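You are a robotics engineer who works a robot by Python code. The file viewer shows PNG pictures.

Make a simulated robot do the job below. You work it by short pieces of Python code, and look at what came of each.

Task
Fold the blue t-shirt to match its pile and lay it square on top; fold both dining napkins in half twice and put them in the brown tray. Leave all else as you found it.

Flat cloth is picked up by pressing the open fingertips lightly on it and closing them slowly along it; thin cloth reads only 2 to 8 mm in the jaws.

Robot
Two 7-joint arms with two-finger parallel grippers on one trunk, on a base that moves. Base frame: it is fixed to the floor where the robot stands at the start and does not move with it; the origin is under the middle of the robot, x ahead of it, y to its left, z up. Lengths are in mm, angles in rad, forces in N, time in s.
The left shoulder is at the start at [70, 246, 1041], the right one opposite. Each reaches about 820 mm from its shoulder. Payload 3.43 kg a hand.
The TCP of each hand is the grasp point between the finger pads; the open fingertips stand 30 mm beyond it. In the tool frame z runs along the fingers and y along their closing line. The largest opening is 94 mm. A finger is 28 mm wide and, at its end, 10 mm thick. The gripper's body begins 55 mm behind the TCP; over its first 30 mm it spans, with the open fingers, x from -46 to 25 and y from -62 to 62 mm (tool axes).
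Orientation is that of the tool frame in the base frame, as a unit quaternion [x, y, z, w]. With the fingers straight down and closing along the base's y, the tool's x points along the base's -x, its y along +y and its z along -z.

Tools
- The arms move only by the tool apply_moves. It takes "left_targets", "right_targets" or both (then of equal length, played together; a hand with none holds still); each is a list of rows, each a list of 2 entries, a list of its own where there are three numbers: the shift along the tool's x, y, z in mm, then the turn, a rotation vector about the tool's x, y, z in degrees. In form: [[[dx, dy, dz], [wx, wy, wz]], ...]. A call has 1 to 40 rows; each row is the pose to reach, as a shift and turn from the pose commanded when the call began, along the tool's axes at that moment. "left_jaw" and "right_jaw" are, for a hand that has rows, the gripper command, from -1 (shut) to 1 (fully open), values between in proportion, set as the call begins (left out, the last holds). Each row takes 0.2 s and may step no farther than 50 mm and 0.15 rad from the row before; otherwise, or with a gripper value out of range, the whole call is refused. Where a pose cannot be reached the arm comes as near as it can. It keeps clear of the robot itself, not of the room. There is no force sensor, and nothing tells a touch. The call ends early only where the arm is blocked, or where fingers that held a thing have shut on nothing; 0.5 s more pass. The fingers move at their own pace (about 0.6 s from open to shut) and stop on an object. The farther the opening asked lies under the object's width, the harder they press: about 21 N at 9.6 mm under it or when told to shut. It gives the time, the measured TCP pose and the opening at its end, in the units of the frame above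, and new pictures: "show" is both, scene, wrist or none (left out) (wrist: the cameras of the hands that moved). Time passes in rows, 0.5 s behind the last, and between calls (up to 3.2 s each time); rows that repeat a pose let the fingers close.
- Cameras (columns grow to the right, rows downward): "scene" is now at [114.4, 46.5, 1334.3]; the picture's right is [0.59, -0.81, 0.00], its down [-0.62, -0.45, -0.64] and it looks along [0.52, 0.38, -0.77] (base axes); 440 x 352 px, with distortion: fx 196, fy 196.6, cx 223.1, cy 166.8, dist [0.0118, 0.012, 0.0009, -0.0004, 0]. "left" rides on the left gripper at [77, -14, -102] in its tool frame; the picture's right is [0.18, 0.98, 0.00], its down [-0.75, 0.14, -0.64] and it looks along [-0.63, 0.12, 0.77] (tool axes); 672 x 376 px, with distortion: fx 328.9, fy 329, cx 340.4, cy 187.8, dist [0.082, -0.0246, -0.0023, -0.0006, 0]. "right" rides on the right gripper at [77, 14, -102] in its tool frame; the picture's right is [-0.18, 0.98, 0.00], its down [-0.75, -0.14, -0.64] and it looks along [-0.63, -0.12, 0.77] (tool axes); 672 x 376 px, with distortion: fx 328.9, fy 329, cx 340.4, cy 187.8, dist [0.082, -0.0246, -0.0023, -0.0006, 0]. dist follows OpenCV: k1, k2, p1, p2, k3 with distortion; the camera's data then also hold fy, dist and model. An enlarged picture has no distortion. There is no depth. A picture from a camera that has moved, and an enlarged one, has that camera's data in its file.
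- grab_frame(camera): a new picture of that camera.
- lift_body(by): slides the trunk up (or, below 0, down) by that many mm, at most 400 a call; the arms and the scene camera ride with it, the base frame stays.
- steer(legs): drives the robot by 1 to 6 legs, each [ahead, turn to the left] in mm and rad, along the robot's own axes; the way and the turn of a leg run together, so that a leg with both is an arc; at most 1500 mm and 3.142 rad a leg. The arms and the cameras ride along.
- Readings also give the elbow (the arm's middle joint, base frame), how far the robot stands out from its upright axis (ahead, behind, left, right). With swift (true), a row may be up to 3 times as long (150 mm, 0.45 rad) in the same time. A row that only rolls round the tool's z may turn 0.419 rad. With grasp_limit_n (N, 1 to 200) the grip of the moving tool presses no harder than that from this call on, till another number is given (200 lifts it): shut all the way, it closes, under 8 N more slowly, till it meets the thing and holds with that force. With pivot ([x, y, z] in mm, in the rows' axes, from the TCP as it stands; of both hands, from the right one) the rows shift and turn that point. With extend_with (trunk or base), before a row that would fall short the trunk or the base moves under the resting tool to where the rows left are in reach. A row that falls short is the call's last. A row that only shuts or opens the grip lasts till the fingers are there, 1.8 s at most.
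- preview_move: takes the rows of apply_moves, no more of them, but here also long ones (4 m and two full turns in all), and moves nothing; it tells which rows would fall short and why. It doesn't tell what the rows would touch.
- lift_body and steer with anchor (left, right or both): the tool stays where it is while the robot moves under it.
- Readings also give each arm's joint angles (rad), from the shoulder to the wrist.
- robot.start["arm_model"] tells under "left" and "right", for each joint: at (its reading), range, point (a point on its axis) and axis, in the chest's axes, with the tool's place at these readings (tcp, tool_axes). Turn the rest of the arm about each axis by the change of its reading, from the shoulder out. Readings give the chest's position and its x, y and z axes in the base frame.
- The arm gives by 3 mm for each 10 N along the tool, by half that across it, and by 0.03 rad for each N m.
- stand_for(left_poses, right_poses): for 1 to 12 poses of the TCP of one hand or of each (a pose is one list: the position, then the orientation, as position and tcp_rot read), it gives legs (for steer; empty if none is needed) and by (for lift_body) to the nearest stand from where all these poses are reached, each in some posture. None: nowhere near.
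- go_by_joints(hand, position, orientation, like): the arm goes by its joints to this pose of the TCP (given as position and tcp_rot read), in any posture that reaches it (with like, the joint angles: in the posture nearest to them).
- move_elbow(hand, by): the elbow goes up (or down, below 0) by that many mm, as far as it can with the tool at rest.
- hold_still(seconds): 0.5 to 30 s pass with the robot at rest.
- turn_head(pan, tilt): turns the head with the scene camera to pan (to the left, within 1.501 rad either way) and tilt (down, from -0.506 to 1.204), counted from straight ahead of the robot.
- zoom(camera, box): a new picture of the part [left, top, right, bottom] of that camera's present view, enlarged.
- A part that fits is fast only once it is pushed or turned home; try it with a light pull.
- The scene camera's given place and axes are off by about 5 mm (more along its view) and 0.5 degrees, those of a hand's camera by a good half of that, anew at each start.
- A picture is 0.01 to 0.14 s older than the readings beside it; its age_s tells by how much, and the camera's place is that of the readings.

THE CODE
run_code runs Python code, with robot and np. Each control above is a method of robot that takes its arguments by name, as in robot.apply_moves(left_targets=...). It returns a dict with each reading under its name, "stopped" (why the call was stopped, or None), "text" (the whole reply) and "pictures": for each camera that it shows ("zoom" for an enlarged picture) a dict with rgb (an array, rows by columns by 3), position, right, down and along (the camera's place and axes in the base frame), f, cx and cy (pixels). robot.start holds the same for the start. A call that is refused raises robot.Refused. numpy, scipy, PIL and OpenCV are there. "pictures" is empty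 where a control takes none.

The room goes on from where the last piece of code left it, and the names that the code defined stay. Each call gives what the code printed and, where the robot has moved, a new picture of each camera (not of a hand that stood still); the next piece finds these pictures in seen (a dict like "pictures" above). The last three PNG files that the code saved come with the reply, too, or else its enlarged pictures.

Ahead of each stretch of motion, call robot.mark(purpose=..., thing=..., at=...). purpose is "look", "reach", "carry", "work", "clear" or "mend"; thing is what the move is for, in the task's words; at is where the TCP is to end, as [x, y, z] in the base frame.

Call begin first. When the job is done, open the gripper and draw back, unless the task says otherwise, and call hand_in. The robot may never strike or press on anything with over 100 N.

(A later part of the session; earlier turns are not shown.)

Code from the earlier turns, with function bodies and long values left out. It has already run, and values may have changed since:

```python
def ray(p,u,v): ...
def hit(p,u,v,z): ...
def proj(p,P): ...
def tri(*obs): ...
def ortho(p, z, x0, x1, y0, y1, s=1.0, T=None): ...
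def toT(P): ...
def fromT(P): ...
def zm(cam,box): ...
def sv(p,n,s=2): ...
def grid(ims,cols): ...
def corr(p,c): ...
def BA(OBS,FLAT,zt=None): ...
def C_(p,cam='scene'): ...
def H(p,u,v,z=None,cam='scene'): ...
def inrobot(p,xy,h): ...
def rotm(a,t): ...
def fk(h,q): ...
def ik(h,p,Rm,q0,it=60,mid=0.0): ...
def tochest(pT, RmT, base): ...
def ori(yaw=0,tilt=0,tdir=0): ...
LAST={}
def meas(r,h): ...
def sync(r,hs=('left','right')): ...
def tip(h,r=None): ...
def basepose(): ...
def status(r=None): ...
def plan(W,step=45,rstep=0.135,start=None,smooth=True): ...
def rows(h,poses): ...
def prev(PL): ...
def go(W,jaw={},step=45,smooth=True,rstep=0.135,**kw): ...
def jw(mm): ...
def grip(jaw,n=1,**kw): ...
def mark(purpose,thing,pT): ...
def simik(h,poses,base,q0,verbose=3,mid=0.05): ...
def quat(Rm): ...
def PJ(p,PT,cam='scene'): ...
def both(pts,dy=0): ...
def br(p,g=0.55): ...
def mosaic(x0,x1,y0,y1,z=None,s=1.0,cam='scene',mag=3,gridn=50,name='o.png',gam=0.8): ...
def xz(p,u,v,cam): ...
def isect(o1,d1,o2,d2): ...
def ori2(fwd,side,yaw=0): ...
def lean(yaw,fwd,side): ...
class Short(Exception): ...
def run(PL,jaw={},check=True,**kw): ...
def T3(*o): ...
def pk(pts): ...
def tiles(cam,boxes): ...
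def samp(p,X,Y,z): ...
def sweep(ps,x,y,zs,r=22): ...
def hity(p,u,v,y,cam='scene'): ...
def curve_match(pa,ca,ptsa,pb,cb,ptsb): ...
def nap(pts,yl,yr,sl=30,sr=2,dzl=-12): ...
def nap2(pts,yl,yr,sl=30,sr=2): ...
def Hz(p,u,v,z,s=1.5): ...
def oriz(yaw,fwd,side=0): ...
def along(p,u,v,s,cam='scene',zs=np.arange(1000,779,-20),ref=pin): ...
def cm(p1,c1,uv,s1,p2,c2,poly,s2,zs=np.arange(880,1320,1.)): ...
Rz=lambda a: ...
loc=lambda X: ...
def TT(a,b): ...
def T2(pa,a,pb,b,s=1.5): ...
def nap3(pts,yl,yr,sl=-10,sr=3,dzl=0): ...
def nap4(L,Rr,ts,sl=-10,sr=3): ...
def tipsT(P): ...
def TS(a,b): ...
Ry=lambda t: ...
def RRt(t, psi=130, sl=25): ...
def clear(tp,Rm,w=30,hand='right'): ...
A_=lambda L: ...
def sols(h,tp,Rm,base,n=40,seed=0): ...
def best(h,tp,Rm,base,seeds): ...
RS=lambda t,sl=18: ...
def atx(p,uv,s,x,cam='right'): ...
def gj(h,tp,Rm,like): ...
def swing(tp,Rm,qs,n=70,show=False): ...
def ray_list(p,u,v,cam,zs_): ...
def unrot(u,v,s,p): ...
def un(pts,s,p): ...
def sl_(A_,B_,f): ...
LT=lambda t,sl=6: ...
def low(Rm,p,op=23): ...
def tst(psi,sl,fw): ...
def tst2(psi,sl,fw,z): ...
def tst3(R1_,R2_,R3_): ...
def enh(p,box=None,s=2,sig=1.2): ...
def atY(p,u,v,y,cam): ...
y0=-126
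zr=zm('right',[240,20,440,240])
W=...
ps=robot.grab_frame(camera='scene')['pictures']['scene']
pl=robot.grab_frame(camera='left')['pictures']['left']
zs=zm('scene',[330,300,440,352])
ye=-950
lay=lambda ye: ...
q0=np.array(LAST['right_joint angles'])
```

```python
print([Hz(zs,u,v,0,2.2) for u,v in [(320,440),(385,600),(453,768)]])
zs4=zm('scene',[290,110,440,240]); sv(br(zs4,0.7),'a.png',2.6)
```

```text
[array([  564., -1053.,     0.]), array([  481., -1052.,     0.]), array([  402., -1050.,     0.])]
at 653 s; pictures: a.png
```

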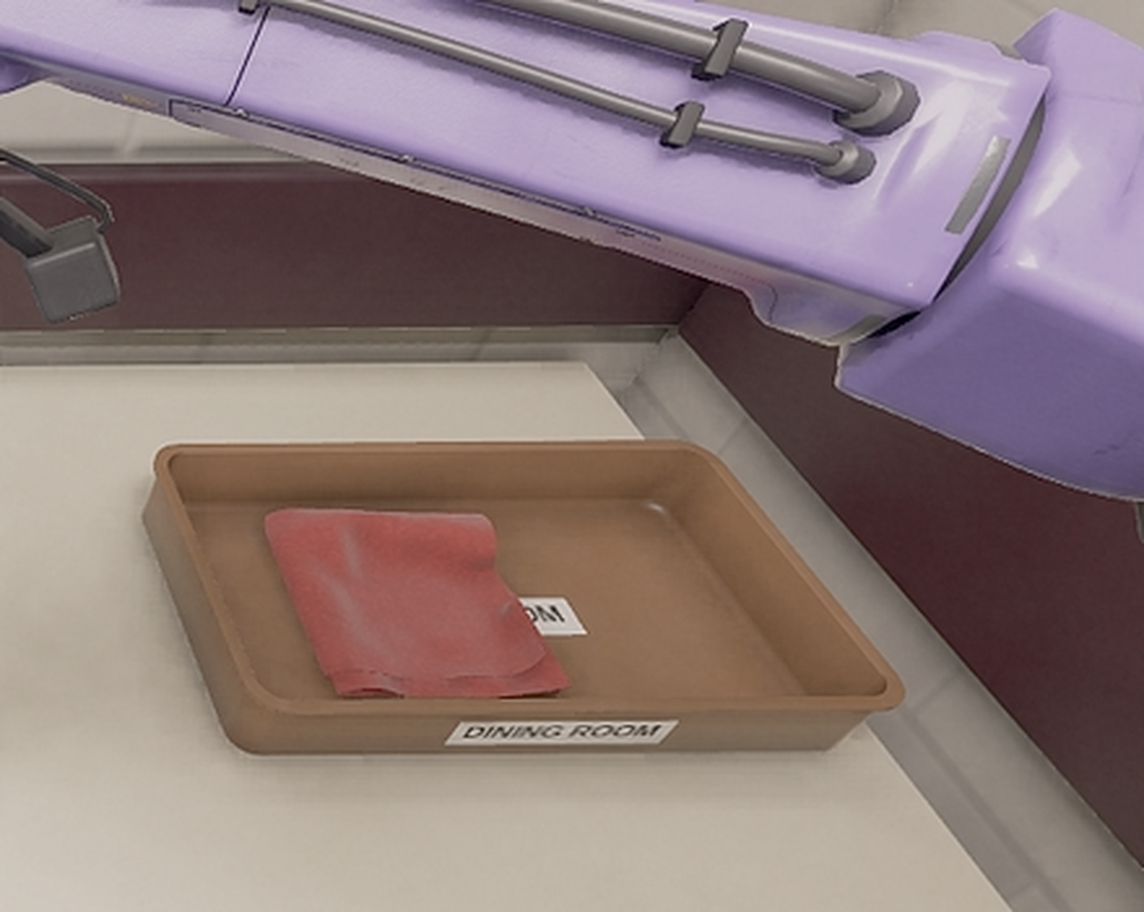

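```python
RM=lambda t,yaw=0,sl=20:Rz(yaw)@Ry(t)@Rz(-180)@RS(0,sl)
print(np.round(RM(0),2)); print(np.round(RM(24),2))
xe,yc=812,-882
lay=[((xe+10,yc,1150),RM(0)),((xe+8,yc,1064),RM(0)),((xe+83,yc,1005),RM(6)),((xe+183,yc,912),RM(14)),((xe+147,yc,893),RM(16)),((xe+87,yc,852),RM(19)),((xe+39,yc,822),RM(22)),((xe+22,yc,806),RM(24)),((xe+8,yc,850),RM(20))]
turn=[((900,-330,1150),Rz(-45)@RS(0,20)),((880,-520,1150),Rz(-100)@RS(0,20)),((845,-720,1150),Rz(-150)@RS(0,20))]
for bp in [(410,-187,0,1231),(425,-187,0,1231)]:
    print(bp); simik('right',A_(turn+lay),bp,q0,verbose=1)
for p_,Rm in lay[-4:]:
    P=clear(p_,Rm,46); Q=P[P[:,0]<800]; print(p_, 'lowest near rim',np.round(Q[Q[:,2].argmin()]) if len(Q) else None,'min y',round(P[:,1].min()))
```

```text
[[ 0.   1.   0. ]
 [ 0.9 -0.  -0.3]
 [-0.3  0.  -0.9]]
[[ 0.1  0.9  0.4]
 [ 0.9 -0.  -0.3]
 [-0.3  0.4 -0.9]]
(410, -187, 0, 1231)
right 0 [ 900. -330. 1150.] q [2.21, 0.89, 1.13, 1.99, -0.87, -1.36, 0.62] err 0.0 0.0 elb [ 240. -455.  112.]
right 1 [ 880. -520. 1150.] q [2.47, 1.34, 0.91, 2.12, -1.04, -1.74, 1.45] err 0.0 0.0 elb [ 140. -523.   59.]
right 2 [ 845. -720. 1150.] q [2.48, 1.63, 0.97, 1.89, -1.08, -2.22, 2.03] err 0.0 0.0 elb [  88. -537.   -4.]
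right 3 [ 822. -882. 1150.] q [2.4, 1.55, 1.01, 1.36, -1.2, -2.18, 2.05] err 0.0 0.0 elb [ 102. -535.   11.]
right 4 [ 820. -882. 1064.] q [2.25, 1.62, 0.96, 1.42, -1.35, -1.9, 1.98] err 0.0 0.0 elb [  88. -537.   -7.]
right 5 [ 895. -882. 1005.] q [2.05, 1.34, 0.81, 1.17, -1.3, -1.39, 1.85] err 0.0 0.0 elb [ 156. -524.   21.]
right 6 [ 995. -882.  912.] q [1.4, 0.81, 0.96, 0.32, -0.84, -1.01, 1.43] err 0.0 0.0 elb [ 282. -438.  -55.]
right 7 [ 959. -882.  893.] q [1.59, 1.04, 0.78, 0.78, -1.07, -0.81, 1.62] err 0.0 0.0 elb [ 236. -485.  -18.]
right 8 [ 899. -882.  852.] q [1.68, 1.22, 0.63, 1.07, -1.36, -0.58, 1.78] err 0.0 0.0 elb [ 188. -512.  -11.]
right 9 [ 851. -882.  822.] q [1.72, 1.34, 0.53, 1.21, -1.63, -0.42, 1.95] err 0.0 0.0 elb [ 154. -525.  -13.]
right 10 [ 834. -882.  806.] q [1.68, 1.37, 0.52, 1.24, -1.8, -0.33, 2.07] err 0.0 0.0 elb [ 146. -527.  -17.]
right 11 [ 820. -882.  850.] q [1.94, 1.58, 0.56, 1.38, -1.75, -0.66, 1.93] err 0.0 0.0 elb [  92. -536.  -18.]
(425, -187, 0, 1231)
right 0 [ 900. -330. 1150.] q [2.23, 0.92, 1.13, 2.05, -0.88, -1.37, 0.65] err 0.0 0.0 elb [ 232. -461.  111.]
right 1 [ 880. -520. 1150.] q [2.48, 1.39, 0.93, 2.18, -1.03, -1.79, 1.48] err 0.0 0.0 elb [ 130. -527.   48.]
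right 2 [ 845. -720. 1150.] q [2.45, 1.68, 1.03, 1.94, -1.06, -2.28, 2.06] err 0.0 0.0 elb [  77. -537.  -15.]
right 3 [ 822. -882. 1150.] q [2.37, 1.61, 1.08, 1.42, -1.2, -2.24, 2.08] err 0.0 0.0 elb [  89. -537.    0.]
right 4 [ 820. -882. 1064.] q [2.22, 1.68, 1.02, 1.47, -1.36, -1.94, 1.99] err 0.0 0.0 elb [  74. -537.  -17.]
right 5 [ 895. -882. 1005.] q [2.07, 1.42, 0.84, 1.24, -1.35, -1.43, 1.87] err 0.0 0.0 elb [ 137. -529.   14.]
right 6 [ 995. -882.  912.] q [1.52, 0.94, 0.87, 0.59, -0.97, -0.94, 1.55] err 0.0 0.0 elb [ 258. -466.  -28.]
right 7 [ 959. -882.  893.] q [1.65, 1.1, 0.75, 0.89, -1.16, -0.79, 1.68] err 0.0 0.0 elb [ 220. -496.  -10.]
right 8 [ 899. -882.  852.] q [1.73, 1.28, 0.62, 1.14, -1.44, -0.59, 1.83] err 0.0 0.0 elb [ 172. -519.   -8.]
right 9 [ 851. -882.  822.] q [1.75, 1.41, 0.54, 1.27, -1.72, -0.44, 1.98] err 0.0 0.0 elb [ 136. -530.  -14.]
right 10 [ 834. -882.  806.] q [1.69, 1.43, 0.54, 1.29, -1.87, -0.35, 2.09] err 0.0 0.0 elb [ 128. -531.  -18.]
right 11 [ 820. -882.  850.] q [1.92, 1.65, 0.61, 1.42, -1.79, -0.7, 1.92] err 0.0 0.0 elb [  72. -536.  -25.]
(899, -882, 852) lowest near rim [ 794. -879.  967.] min y -896
(851, -882, 822) lowest near rim [ 767. -829.  865.] min y -896
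(834, -882, 806) lowest near rim [ 792. -862.  803.] min y -896
(820, -882, 850) lowest near rim [ 791. -869.  834.] min y -896
at 653 s; pictures: none, as the robot has not moved
```

```python
mark('carry','green napkin',(925,-215,1150))
r=robot.steer(legs=[[236,0]]); sync(r); status()
r=robot.turn_head(pan=-0.75,tilt=0.8); sync(r)
ps=r['pictures']['scene']; sv(br(ps,0.7),'a.png',2.4)
```

```text
t 654.8 stopped None base [ 419.8 -188.7   -1.4 1230.9]
  left tip [ 858.3   85.8 1031.5] cmd [ 858.3   85.8 1031.5] w 80.3 q [2.65, 0.9, 0.38, 2.1, -0.76, -1.33, 0.32] elb [ 617.  274. 1384.]
  right tip [ 919.5 -222.4 1152.5] cmd [ 919.5 -222.4 1152.5] w 2.2 q [2.01, 0.55, 1.38, 1.62, -0.56, -1.55, -0.1] elb [ 724. -568. 1338.]
at 656 s; pictures: scene, right, left, a.png
```

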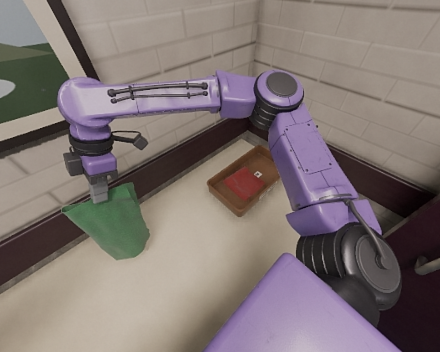

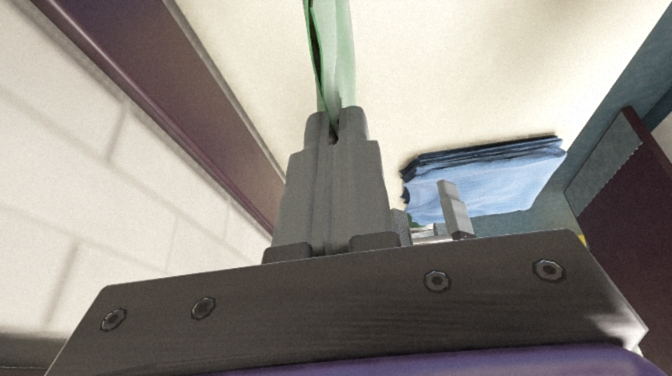

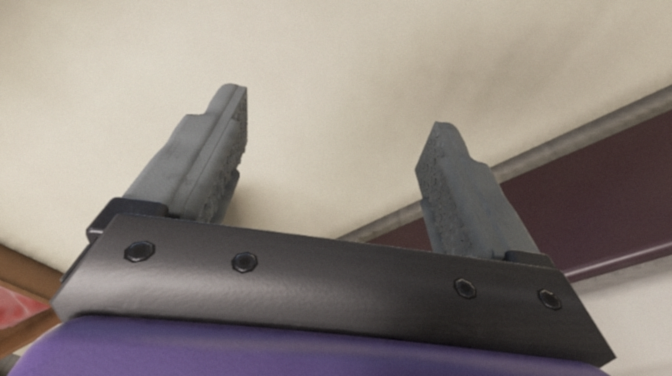

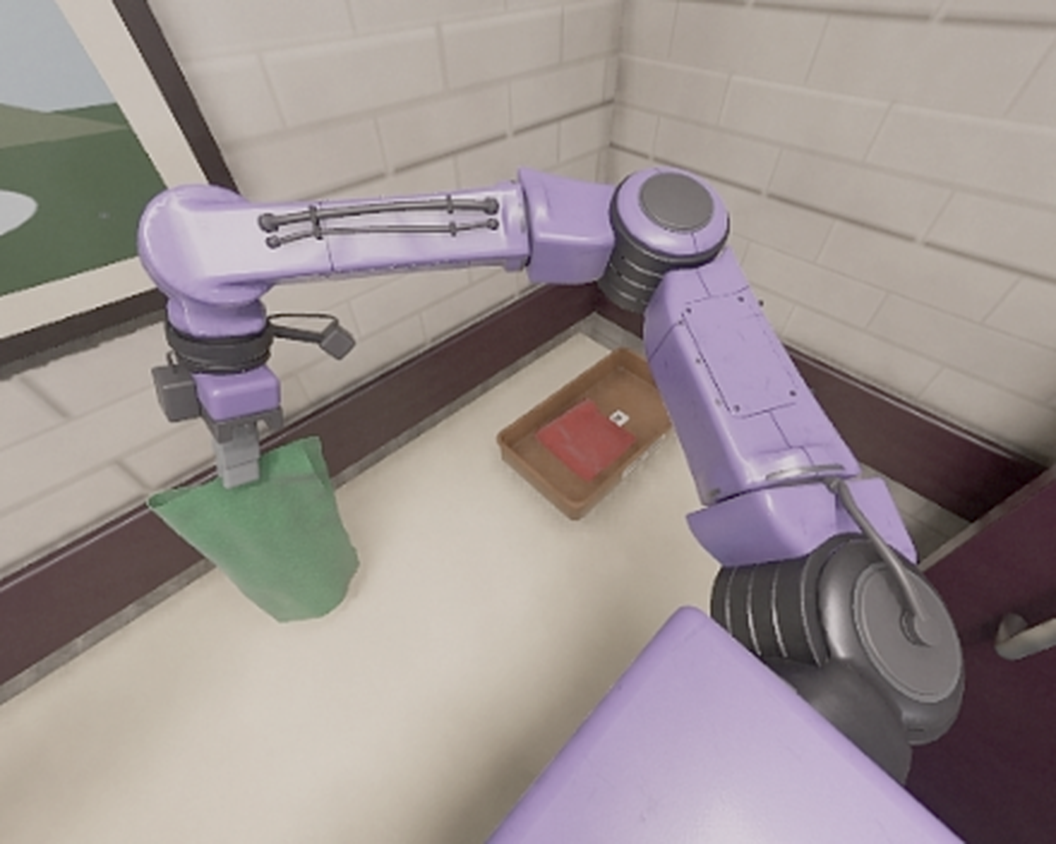

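```python
zt=zm('scene',[200,135,290,222]); sv(br(zt,0.7),'a.png',2.6)
W={'right':[((900,-330,1150),Rz(-45)@RS(0,20)),((880,-500,1150),Rz(-105)@RS(0,20)),((850,-690,1150),Rz(-160)@RS(0,20)),((832,-800,1150),RM(0))]}
PL=plan(W,step=35,rstep=0.12); print(prev(PL)['text'])
mark('carry','green napkin',(832,-800,1150))
r=go(W,step=35,rstep=0.12); status()
robot.hold_still(seconds=1.5)
ps=robot.grab_frame(camera='scene')['pictures']['scene']
zs=zm('scene',[200,80,330,220]); sv(br(zs,0.7),'b.png',2.6)
```

```text
27 rows: every row is in reach
every row is in reach
t 663.8 stopped None base [ 423.3 -188.9   -1.4 1231.3]
  left tip [ 861.1   85.8 1030.2] cmd [ 861.1   86.  1030.2] w 80.3 q [2.65, 0.9, 0.38, 2.1, -0.77, -1.33, 0.32] elb [ 617.  274. 1384.]
  right tip [ 832.2 -800.6 1150.1] cmd [ 832. -800. 1150.] w 2.2 q [2.74, 1.52, 0.72, 1.65, -0.93, -2.44, 2.49] elb [ 514. -726. 1253.]
at 666 s; pictures: scene, right, a.png, b.png
```

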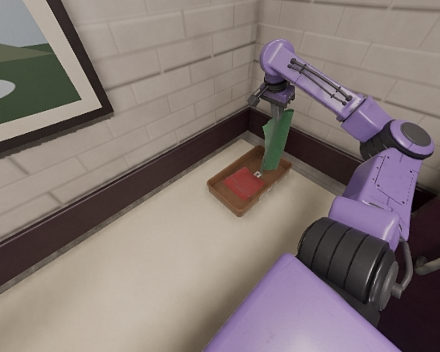

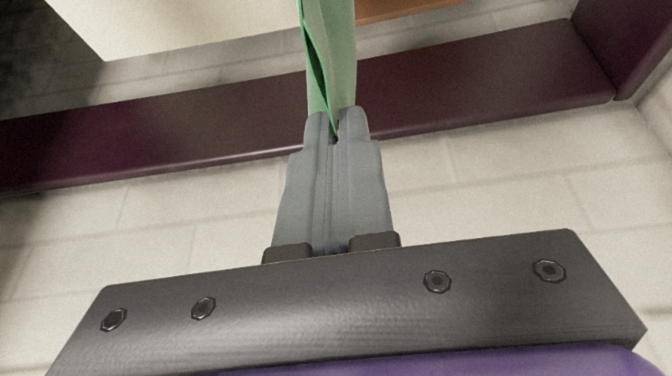

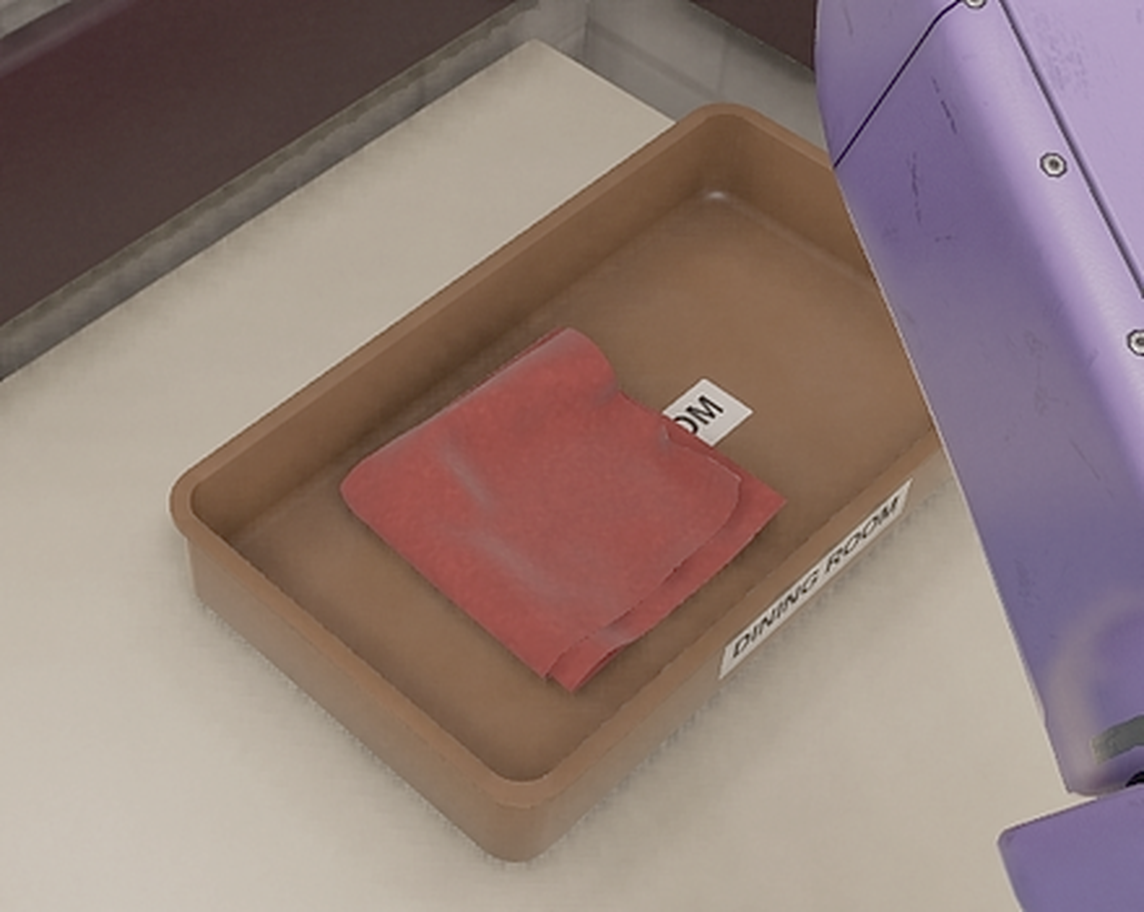

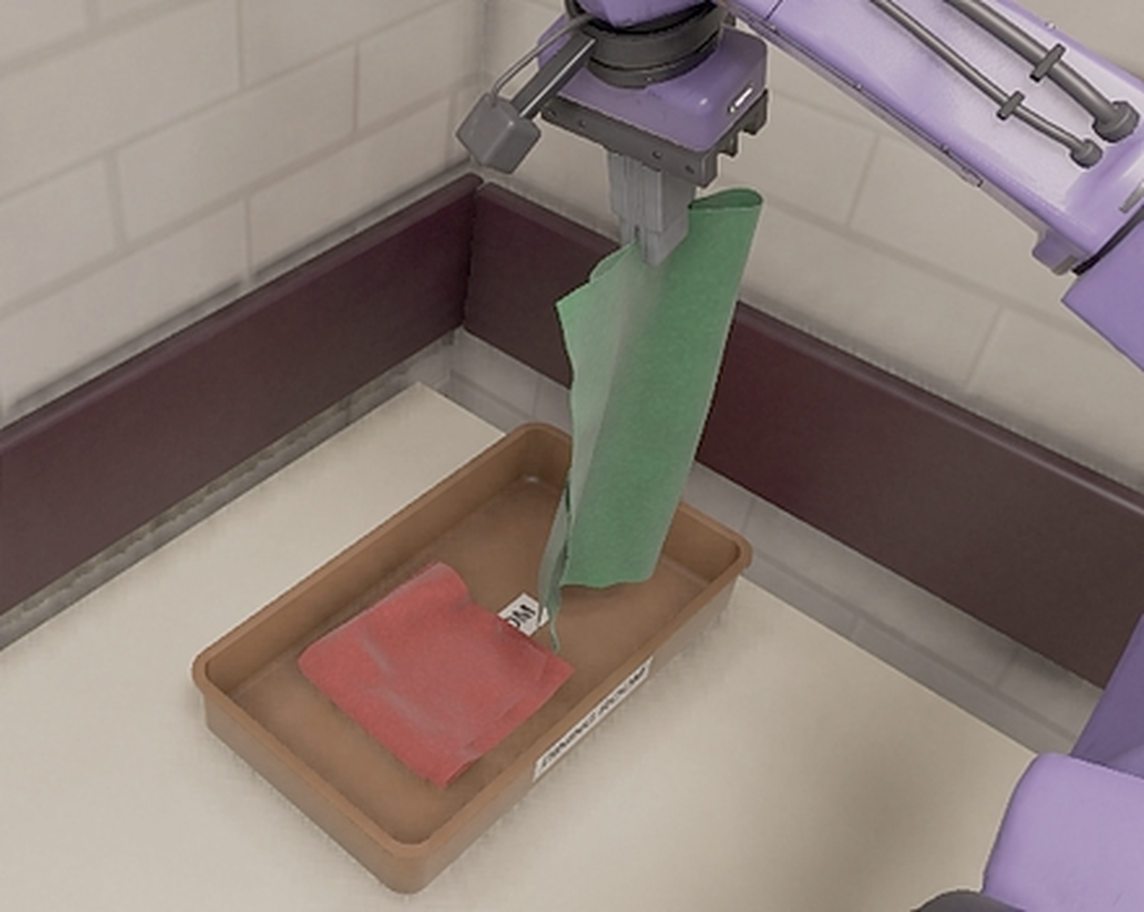

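```python
zs2=zm('scene',[250,135,290,180]); sv(br(zs2,0.7),'a.png',2.6)
print('rim outer',[Hz(zs,u,v,828,2.6) for u,v in [(193,672),(410,868),(752,552),(535,423),(600,690),(380,530),(650,485),(300,775)]])
print('floor',[Hz(zt,u,v,785,2.6) for u,v in [(712,197),(800,250),(870,290),(400,435),(240,545),(600,275)]])
print('red',[Hz(zt,u,v,788,2.6) for u,v in [(786,500),(573,692),(341,488),(567,327),(625,392)]])
print('table corner',Hz(zs,420,381,780.5,2.6))
G=tip('right')
for n,uv in [('openTop',(558,650)),('openBot',(540,612)),('mid',(562,585)),('m2',(605,587)),('closed',(650,580))]:
    print(n,[Hz(zs,*uv,z,2.6) for z in (868,880)])
```

```text
rim outer [array([ 993., -585.,  828.]), array([ 782., -579.,  828.]), array([ 782., -967.,  828.]), array([ 994., -969.,  828.]), array([ 784., -776.,  828.]), array([ 998., -782.,  828.]), array([ 881., -974.,  828.]), array([ 879., -578.,  828.])]
floor [array([ 978., -949.,  785.]), array([ 921., -950.,  785.]), array([ 878., -952.,  785.]), array([ 977., -712.,  785.]), array([ 982., -613.,  785.]), array([ 981., -862.,  785.])]
red [array([ 823., -809.,  788.]), array([ 822., -659.,  788.]), array([ 972., -667.,  788.]), array([ 967., -820.,  788.]), array([ 918., -807.,  788.])]
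table corner [1138. -989.  780.]
openTop [array([ 810., -753.,  868.]), array([ 805., -744.,  880.])]
openBot [array([ 839., -771.,  868.]), array([ 834., -762.,  880.])]
mid [array([ 844., -802.,  868.]), array([ 839., -792.,  880.])]
m2 [array([ 822., -822.,  868.]), array([ 817., -812.,  880.])]
closed [array([ 804., -850.,  868.]), array([ 799., -839.,  880.])]
at 666 s; pictures: a.png
```

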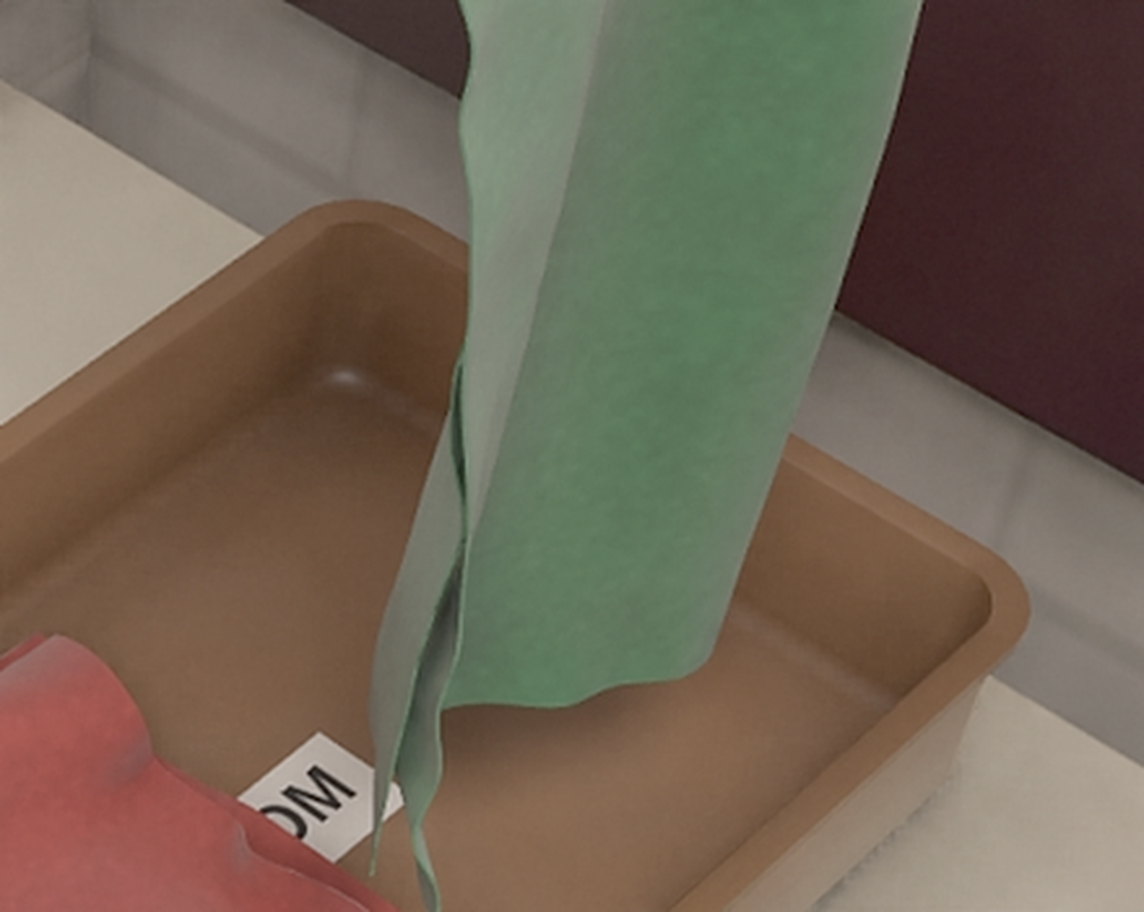

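```python
yc=-880
W={'right':[((827,-862,1138),RM(0)),((825,yc,1098),RM(0)),((829,yc,1060),RM(0)),((868,yc,1036),RM(4)),((915,yc,1003),RM(8))]}
mark('work','green napkin',(915,yc,1003))
r=go(W,step=16); status()
zs=zm('scene',[225,105,310,195]); sv(br(zs,0.7),'a.png',2.6)
```

```text
t 669.8 stopped None base [ 423.2 -189.    -1.4 1230.8]
  left tip [ 861.1   85.8 1030.2] cmd [ 861.1   86.  1030.2] w 80.3 q [2.65, 0.9, 0.38, 2.1, -0.76, -1.33, 0.32] elb [ 617.  274. 1384.]
  right tip [ 915.4 -880.1 1003. ] cmd [ 915. -880. 1003.] w 2.2 q [2.25, 1.3, 0.62, 1.24, -1.26, -1.38, 1.9] elb [ 570. -712. 1272.]
at 670 s; pictures: scene, right, a.png
```

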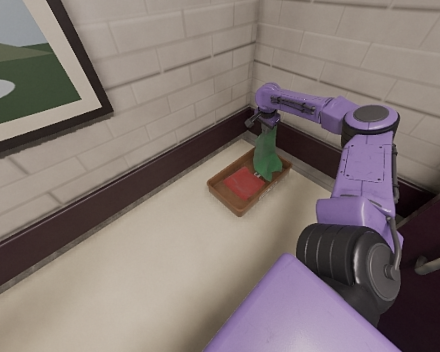

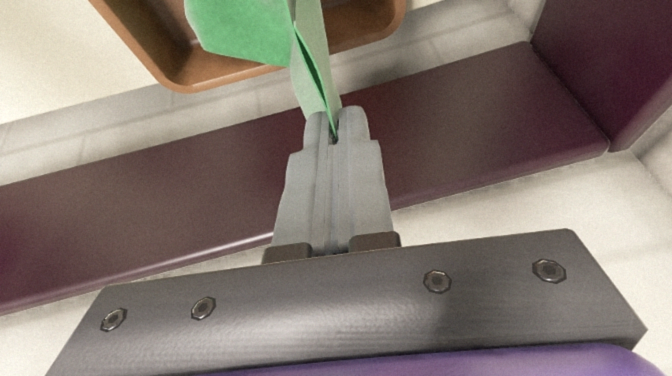

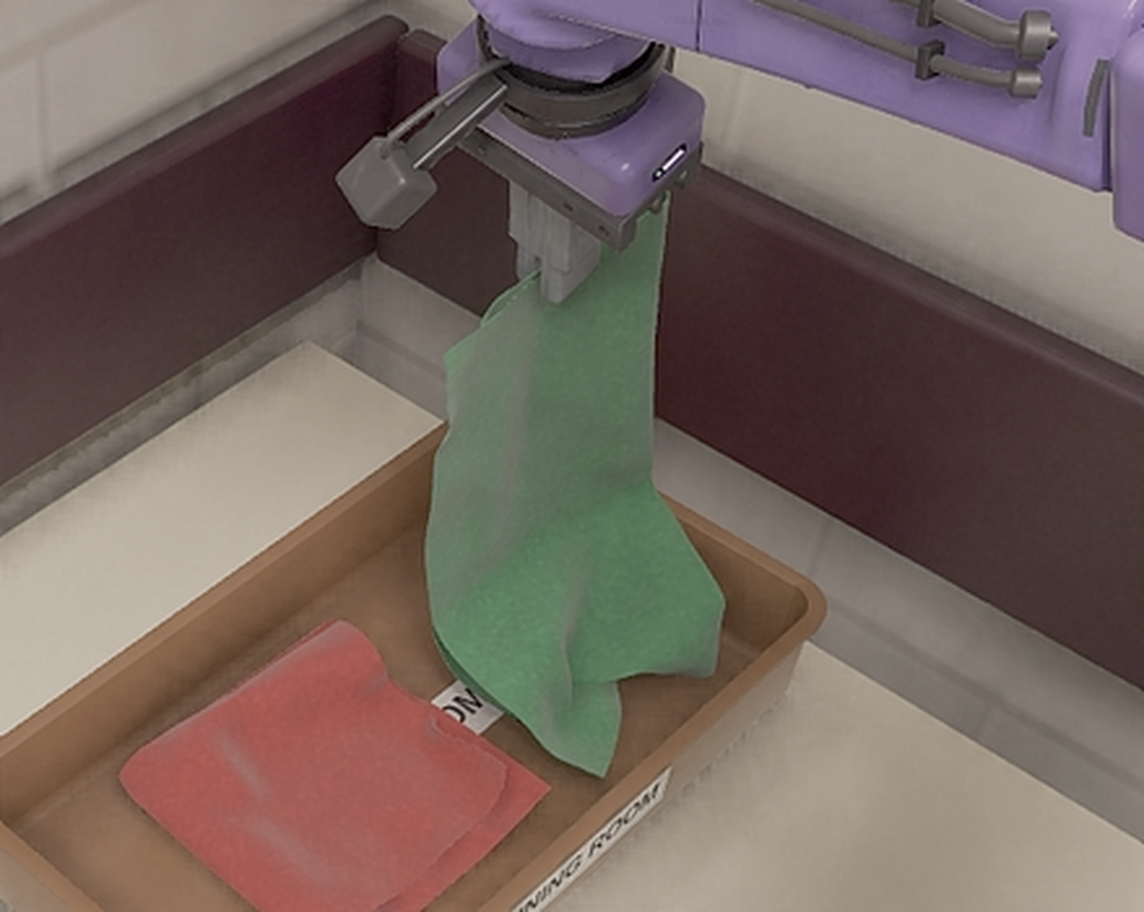

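```python
zs2=zm('scene',[250,147,288,184]); sv(br(zs2,0.7),'a.png',2.6)
zr=zm('right',[150,0,400,120]); sv(br(zr,0.9),'b.png',1.6)
for n,uv in [('open',(603,775)),('a',(620,690)),('b',(575,680)),('c',(650,673)),('closed',(715,675)),('d',(722,600)),('e',(655,490)),('f',(490,700)),('g',(435,630))]:
    print(n,[Hz(zs,*uv,z,2.6) for z in (787,800,820)])
```

```text
open [array([ 809., -833.,  787.]), array([ 805., -823.,  800.]), array([ 797., -807.,  820.])]
a [array([ 836., -884.,  787.]), array([ 831., -873.,  800.]), array([ 823., -856.,  820.])]
b [array([ 856., -874.,  787.]), array([ 850., -863.,  800.]), array([ 842., -846.,  820.])]
c [array([ 833., -904.,  787.]), array([ 827., -893.,  800.]), array([ 819., -875.,  820.])]
closed [array([ 809., -926.,  787.]), array([ 804., -914.,  800.]), array([ 797., -896.,  820.])]
d [array([ 836., -974.,  787.]), array([ 831., -961.,  800.]), array([ 823., -941.,  820.])]
e [array([  910., -1019.,   787.]), array([  904., -1005.,   800.]), array([ 894., -985.,  820.])]
f [array([ 878., -833.,  787.]), array([ 872., -822.,  800.]), array([ 862., -806.,  820.])]
g [array([ 928., -850.,  787.]), array([ 921., -840.,  800.]), array([ 910., -823.,  820.])]
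at 671 s; pictures: a.png, b.png
```

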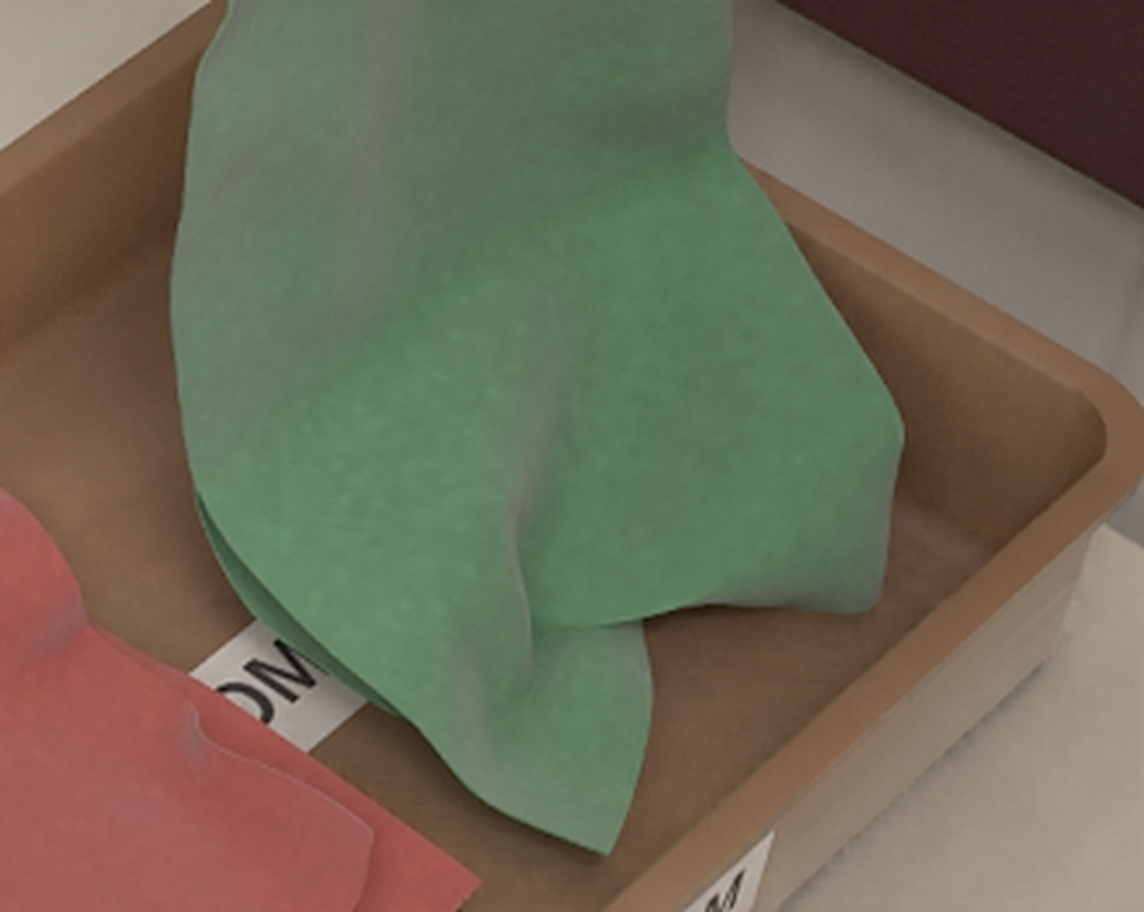

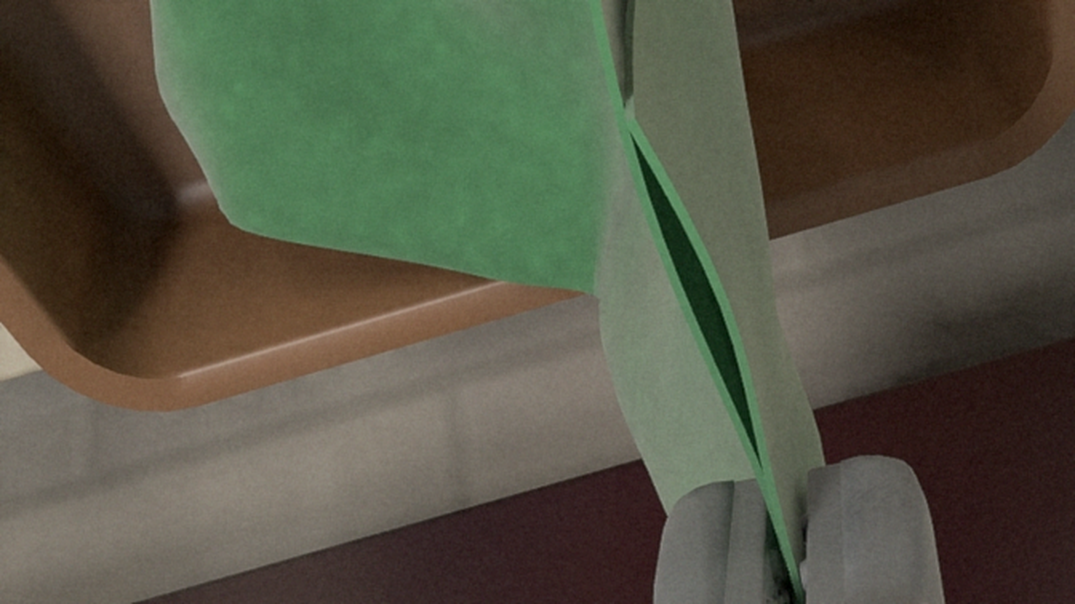

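```python
yc=-875
W={'right':[((893,-878,1060),RM(5)),((850,-876,1122),RM(2)),((790,yc,1132),RM(0)),((748,yc,1112),RM(0)),((742,yc,1070),RM(0))]}
mark('mend','green napkin',(742,yc,1070))
r=go(W,step=20); status()
robot.hold_still(seconds=0.8)
zs=zm('scene',[245,105,330,200]); sv(br(zs,0.7),'a.png',2.6)
```

```text
t 674.1 stopped None base [ 422.9 -188.9   -1.4 1231.7]
  left tip [ 860.9   85.9 1030.3] cmd [ 861.1   86.  1030.2] w 80.3 q [2.65, 0.9, 0.38, 2.1, -0.77, -1.32, 0.32] elb [ 617.  273. 1385.]
  right tip [ 741.7 -875.1 1070. ] cmd [ 742. -875. 1070.] w 2.2 q [2.54, 1.97, 1.02, 1.76, -1.28, -2.43, 2.17] elb [ 443. -712. 1150.]
at 675 s; pictures: scene, right, a.png
```

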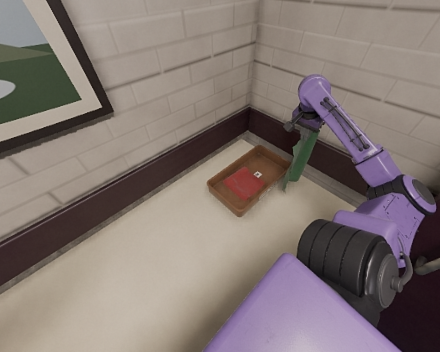

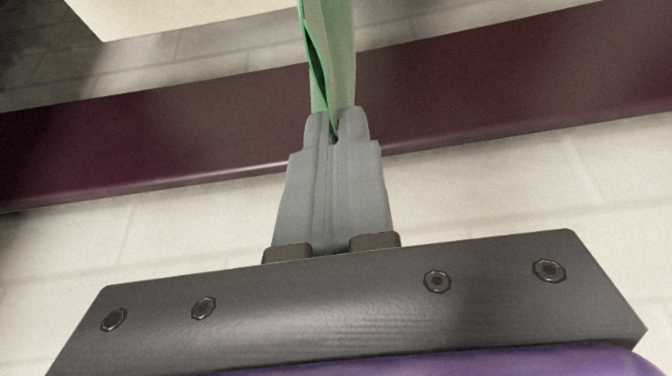

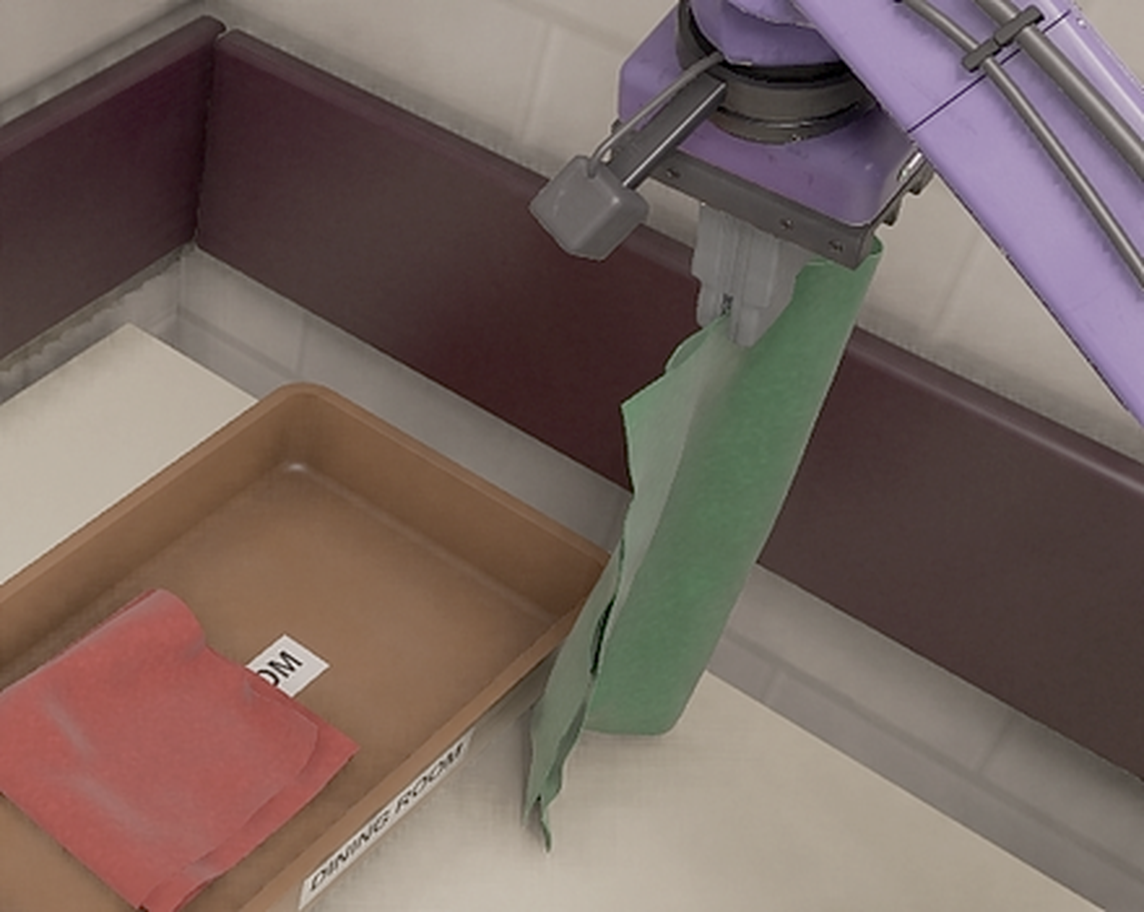

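```python
W={'right':[((805,yc,1060),RM(2)),((875,yc,1027),RM(6)),((915,yc,975),RM(9))]}
mark('work','green napkin',(915,yc,975))
r=go(W,step=16); status()
zs=zm('scene',[230,115,315,205]); sv(br(zs,0.7),'a.png',2.6)
```

```text
t 678.5 stopped None base [ 422.7 -189.    -1.4 1231.7]
  left tip [ 860.6   85.9 1030.5] cmd [ 861.1   86.  1030.2] w 80.3 q [2.65, 0.9, 0.38, 2.1, -0.77, -1.32, 0.32] elb [ 617.  273. 1385.]
  right tip [ 914.5 -875.2  975.4] cmd [ 915. -875.  975.] w 2.2 q [2.22, 1.29, 0.57, 1.26, -1.29, -1.28, 1.91] elb [ 571. -713. 1269.]
at 679 s; pictures: scene, right, a.png
```

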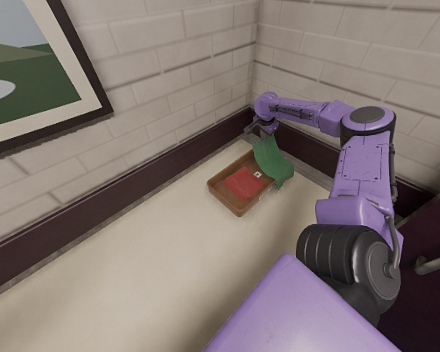

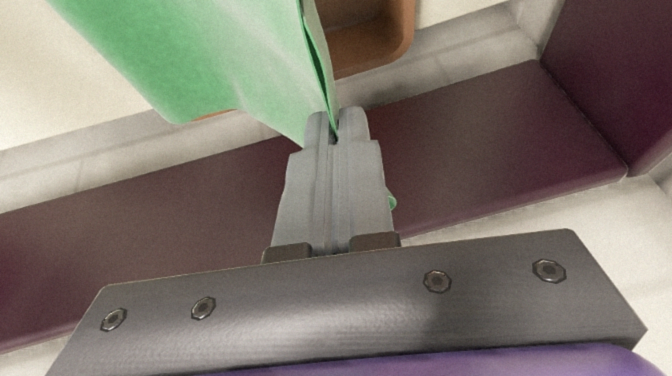

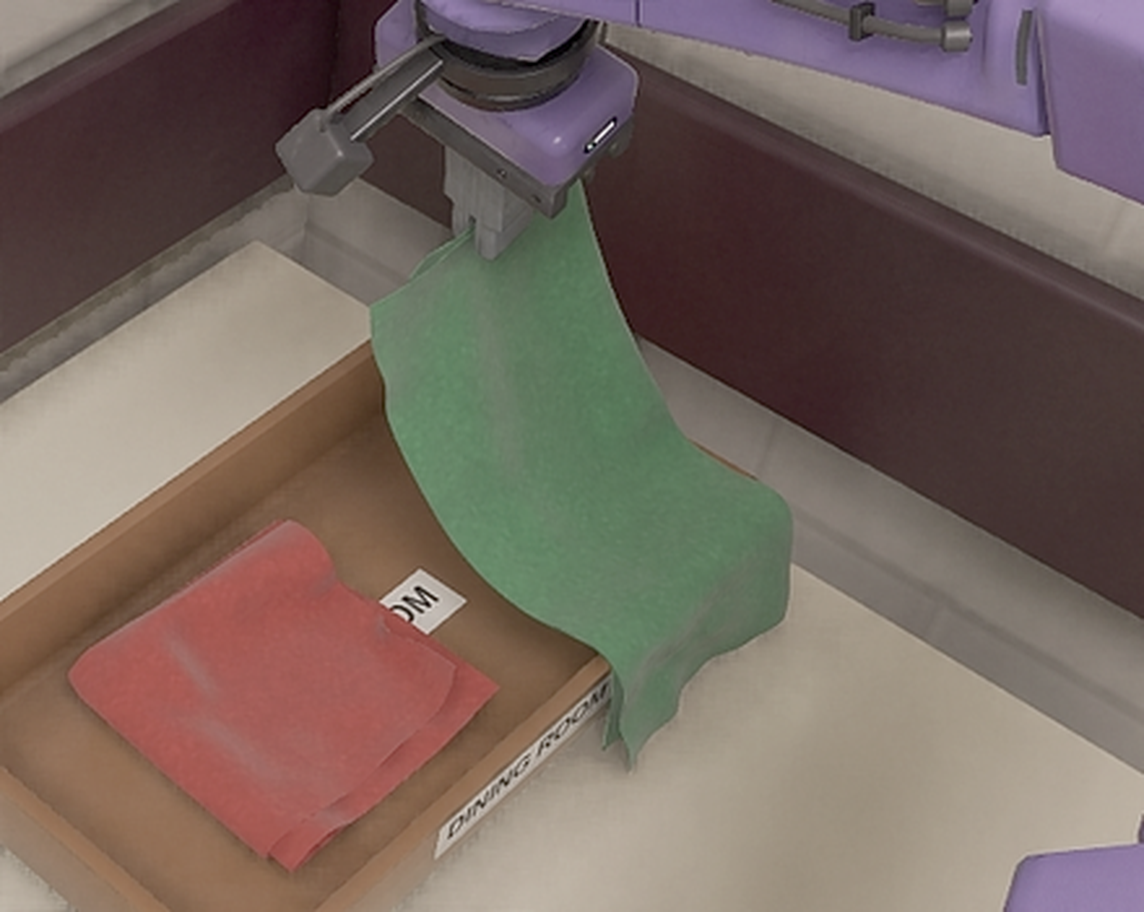

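```python
for n,uv,z in [('open@rim',(600,652),832),('closed@rim',(788,505),834),('closed2',(745,472),832),('endOpen',(632,768),786),('endOpenB',(605,750),786),('endClosed',(783,620),790)]:
    print(n,Hz(zs,*uv,z,2.6))
pr=robot.grab_frame(camera='right')['pictures']['right']
edge_r=[(165,122),(185,124),(215,114),(238,109),(270,126),(303,148)]
for uv in [(788,505),(745,472),(690,440),(650,370),(615,300)]:
    print(uv,cm(zs,'scene',uv,2.6,pr,'right',edge_r,1,zs=np.arange(800,1000,1.)))
```

```text
open@rim [ 786. -824.  832.]
closed@rim [ 776. -965.  834.]
closed2 [ 804. -972.  832.]
endOpen [ 751. -815.  786.]
endOpenB [ 766. -814.  786.]
endClosed [ 750. -940.  790.]
(788, 505) (np.float64(0.09156293024424533), array([ 786., -996.,  804.]), array([207., 117.]))
(745, 472) (np.float64(0.07745388526062881), array([ 802., -966.,  837.]), array([207., 117.]))
(690, 440) (np.float64(1.5626335099565902), array([ 832., -963.,  840.]), array([238., 109.]))
(650, 370) (np.float64(0.4225619440880554), array([ 857., -951.,  879.]), array([263., 122.]))
(615, 300) (np.float64(0.36638951148998056), array([ 880., -943.,  914.]), array([294., 142.]))
at 679 s; pictures: none, as the robot has not moved
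```

```python
W={'right':[((945,-866,945),RM(11)),((975,-862,925),RM(13)),((992,-862,914),RM(14))]}
mark('work','green napkin',(992,-862,914))
r=go(W,step=12); status()
zs=zm('scene',[225,115,310,205]); sv(br(zs,0.7),'a.png',2.6)
```

```text
t 680.9 stopped None base [ 423.1 -189.    -1.4 1231.7]
  left tip [ 861.    85.8 1030.3] cmd [ 861.1   86.  1030.2] w 80.3 q [2.65, 0.9, 0.38, 2.1, -0.77, -1.32, 0.32] elb [ 617.  273. 1385.]
  right tip [ 991.7 -862.2  914. ] cmd [ 992. -862.  914.] w 2.2 q [1.81, 0.99, 0.64, 0.93, -1.1, -0.94, 1.79] elb [ 655. -673. 1250.]
at 681 s; pictures: scene, right, a.png
```

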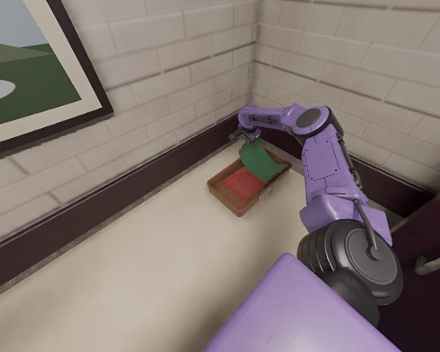

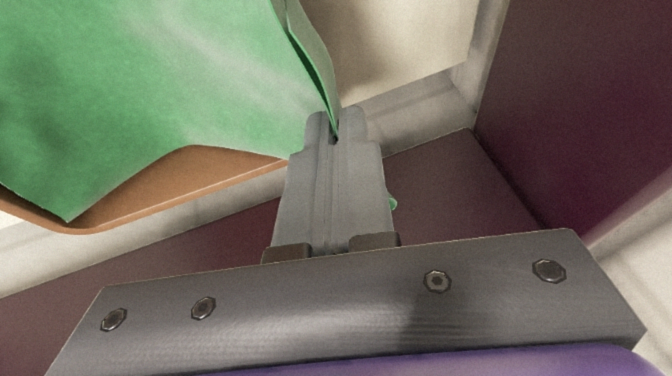

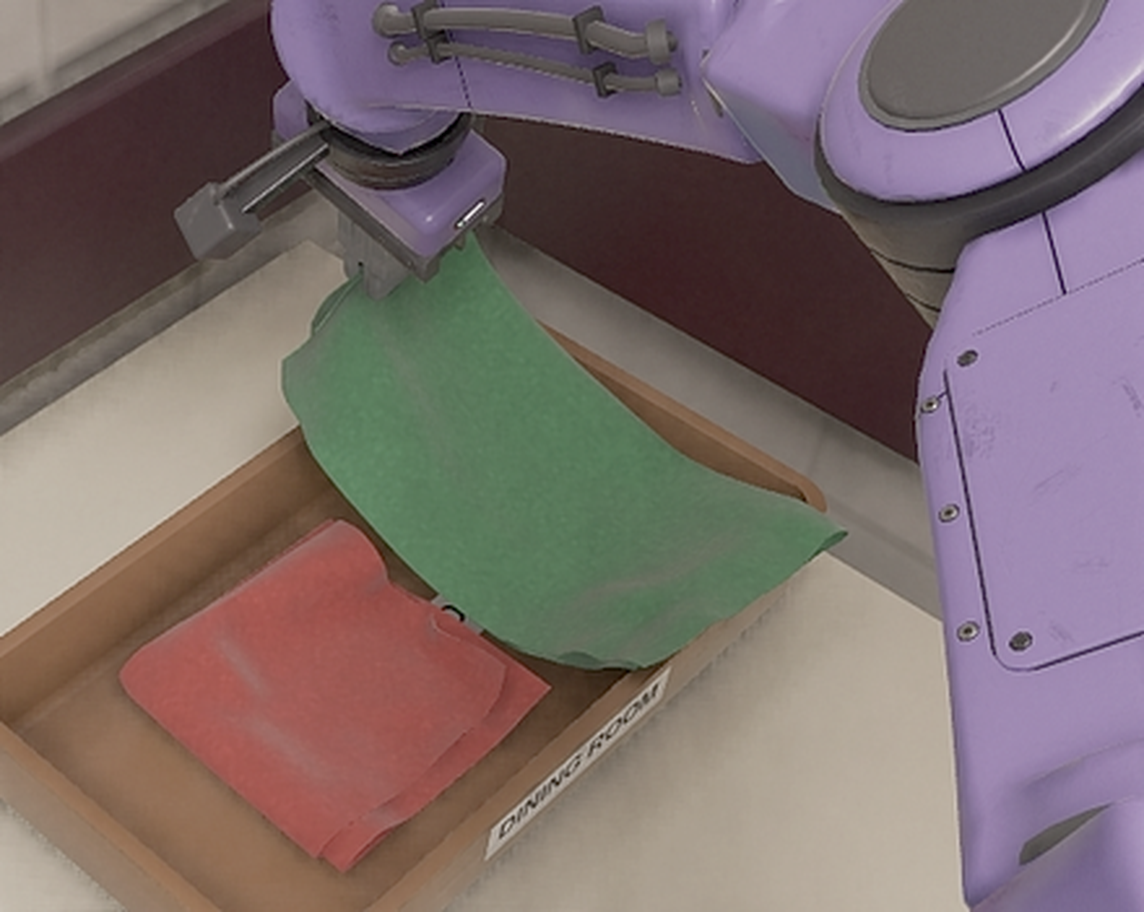

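```python
W={'right':[((1010,-864,948),RM(14))]}
r=go(W,step=7); status()
zs=zm('scene',[225,115,310,205]); sv(br(zs,0.7),'a.png',2.6)
```

```text
t 683.1 stopped None base [ 423.  -188.9   -1.4 1231.7]
  left tip [ 860.9   85.9 1030.3] cmd [ 861.1   86.  1030.2] w 80.3 q [2.65, 0.9, 0.38, 2.1, -0.77, -1.32, 0.32] elb [ 617.  273. 1385.]
  right tip [1009.6 -863.8  948.2] cmd [1010. -864.  948.] w 2.2 q [1.83, 0.94, 0.66, 0.84, -1.02, -1.02, 1.74] elb [ 666. -665. 1257.]
at 683 s; pictures: scene, right, a.png
```

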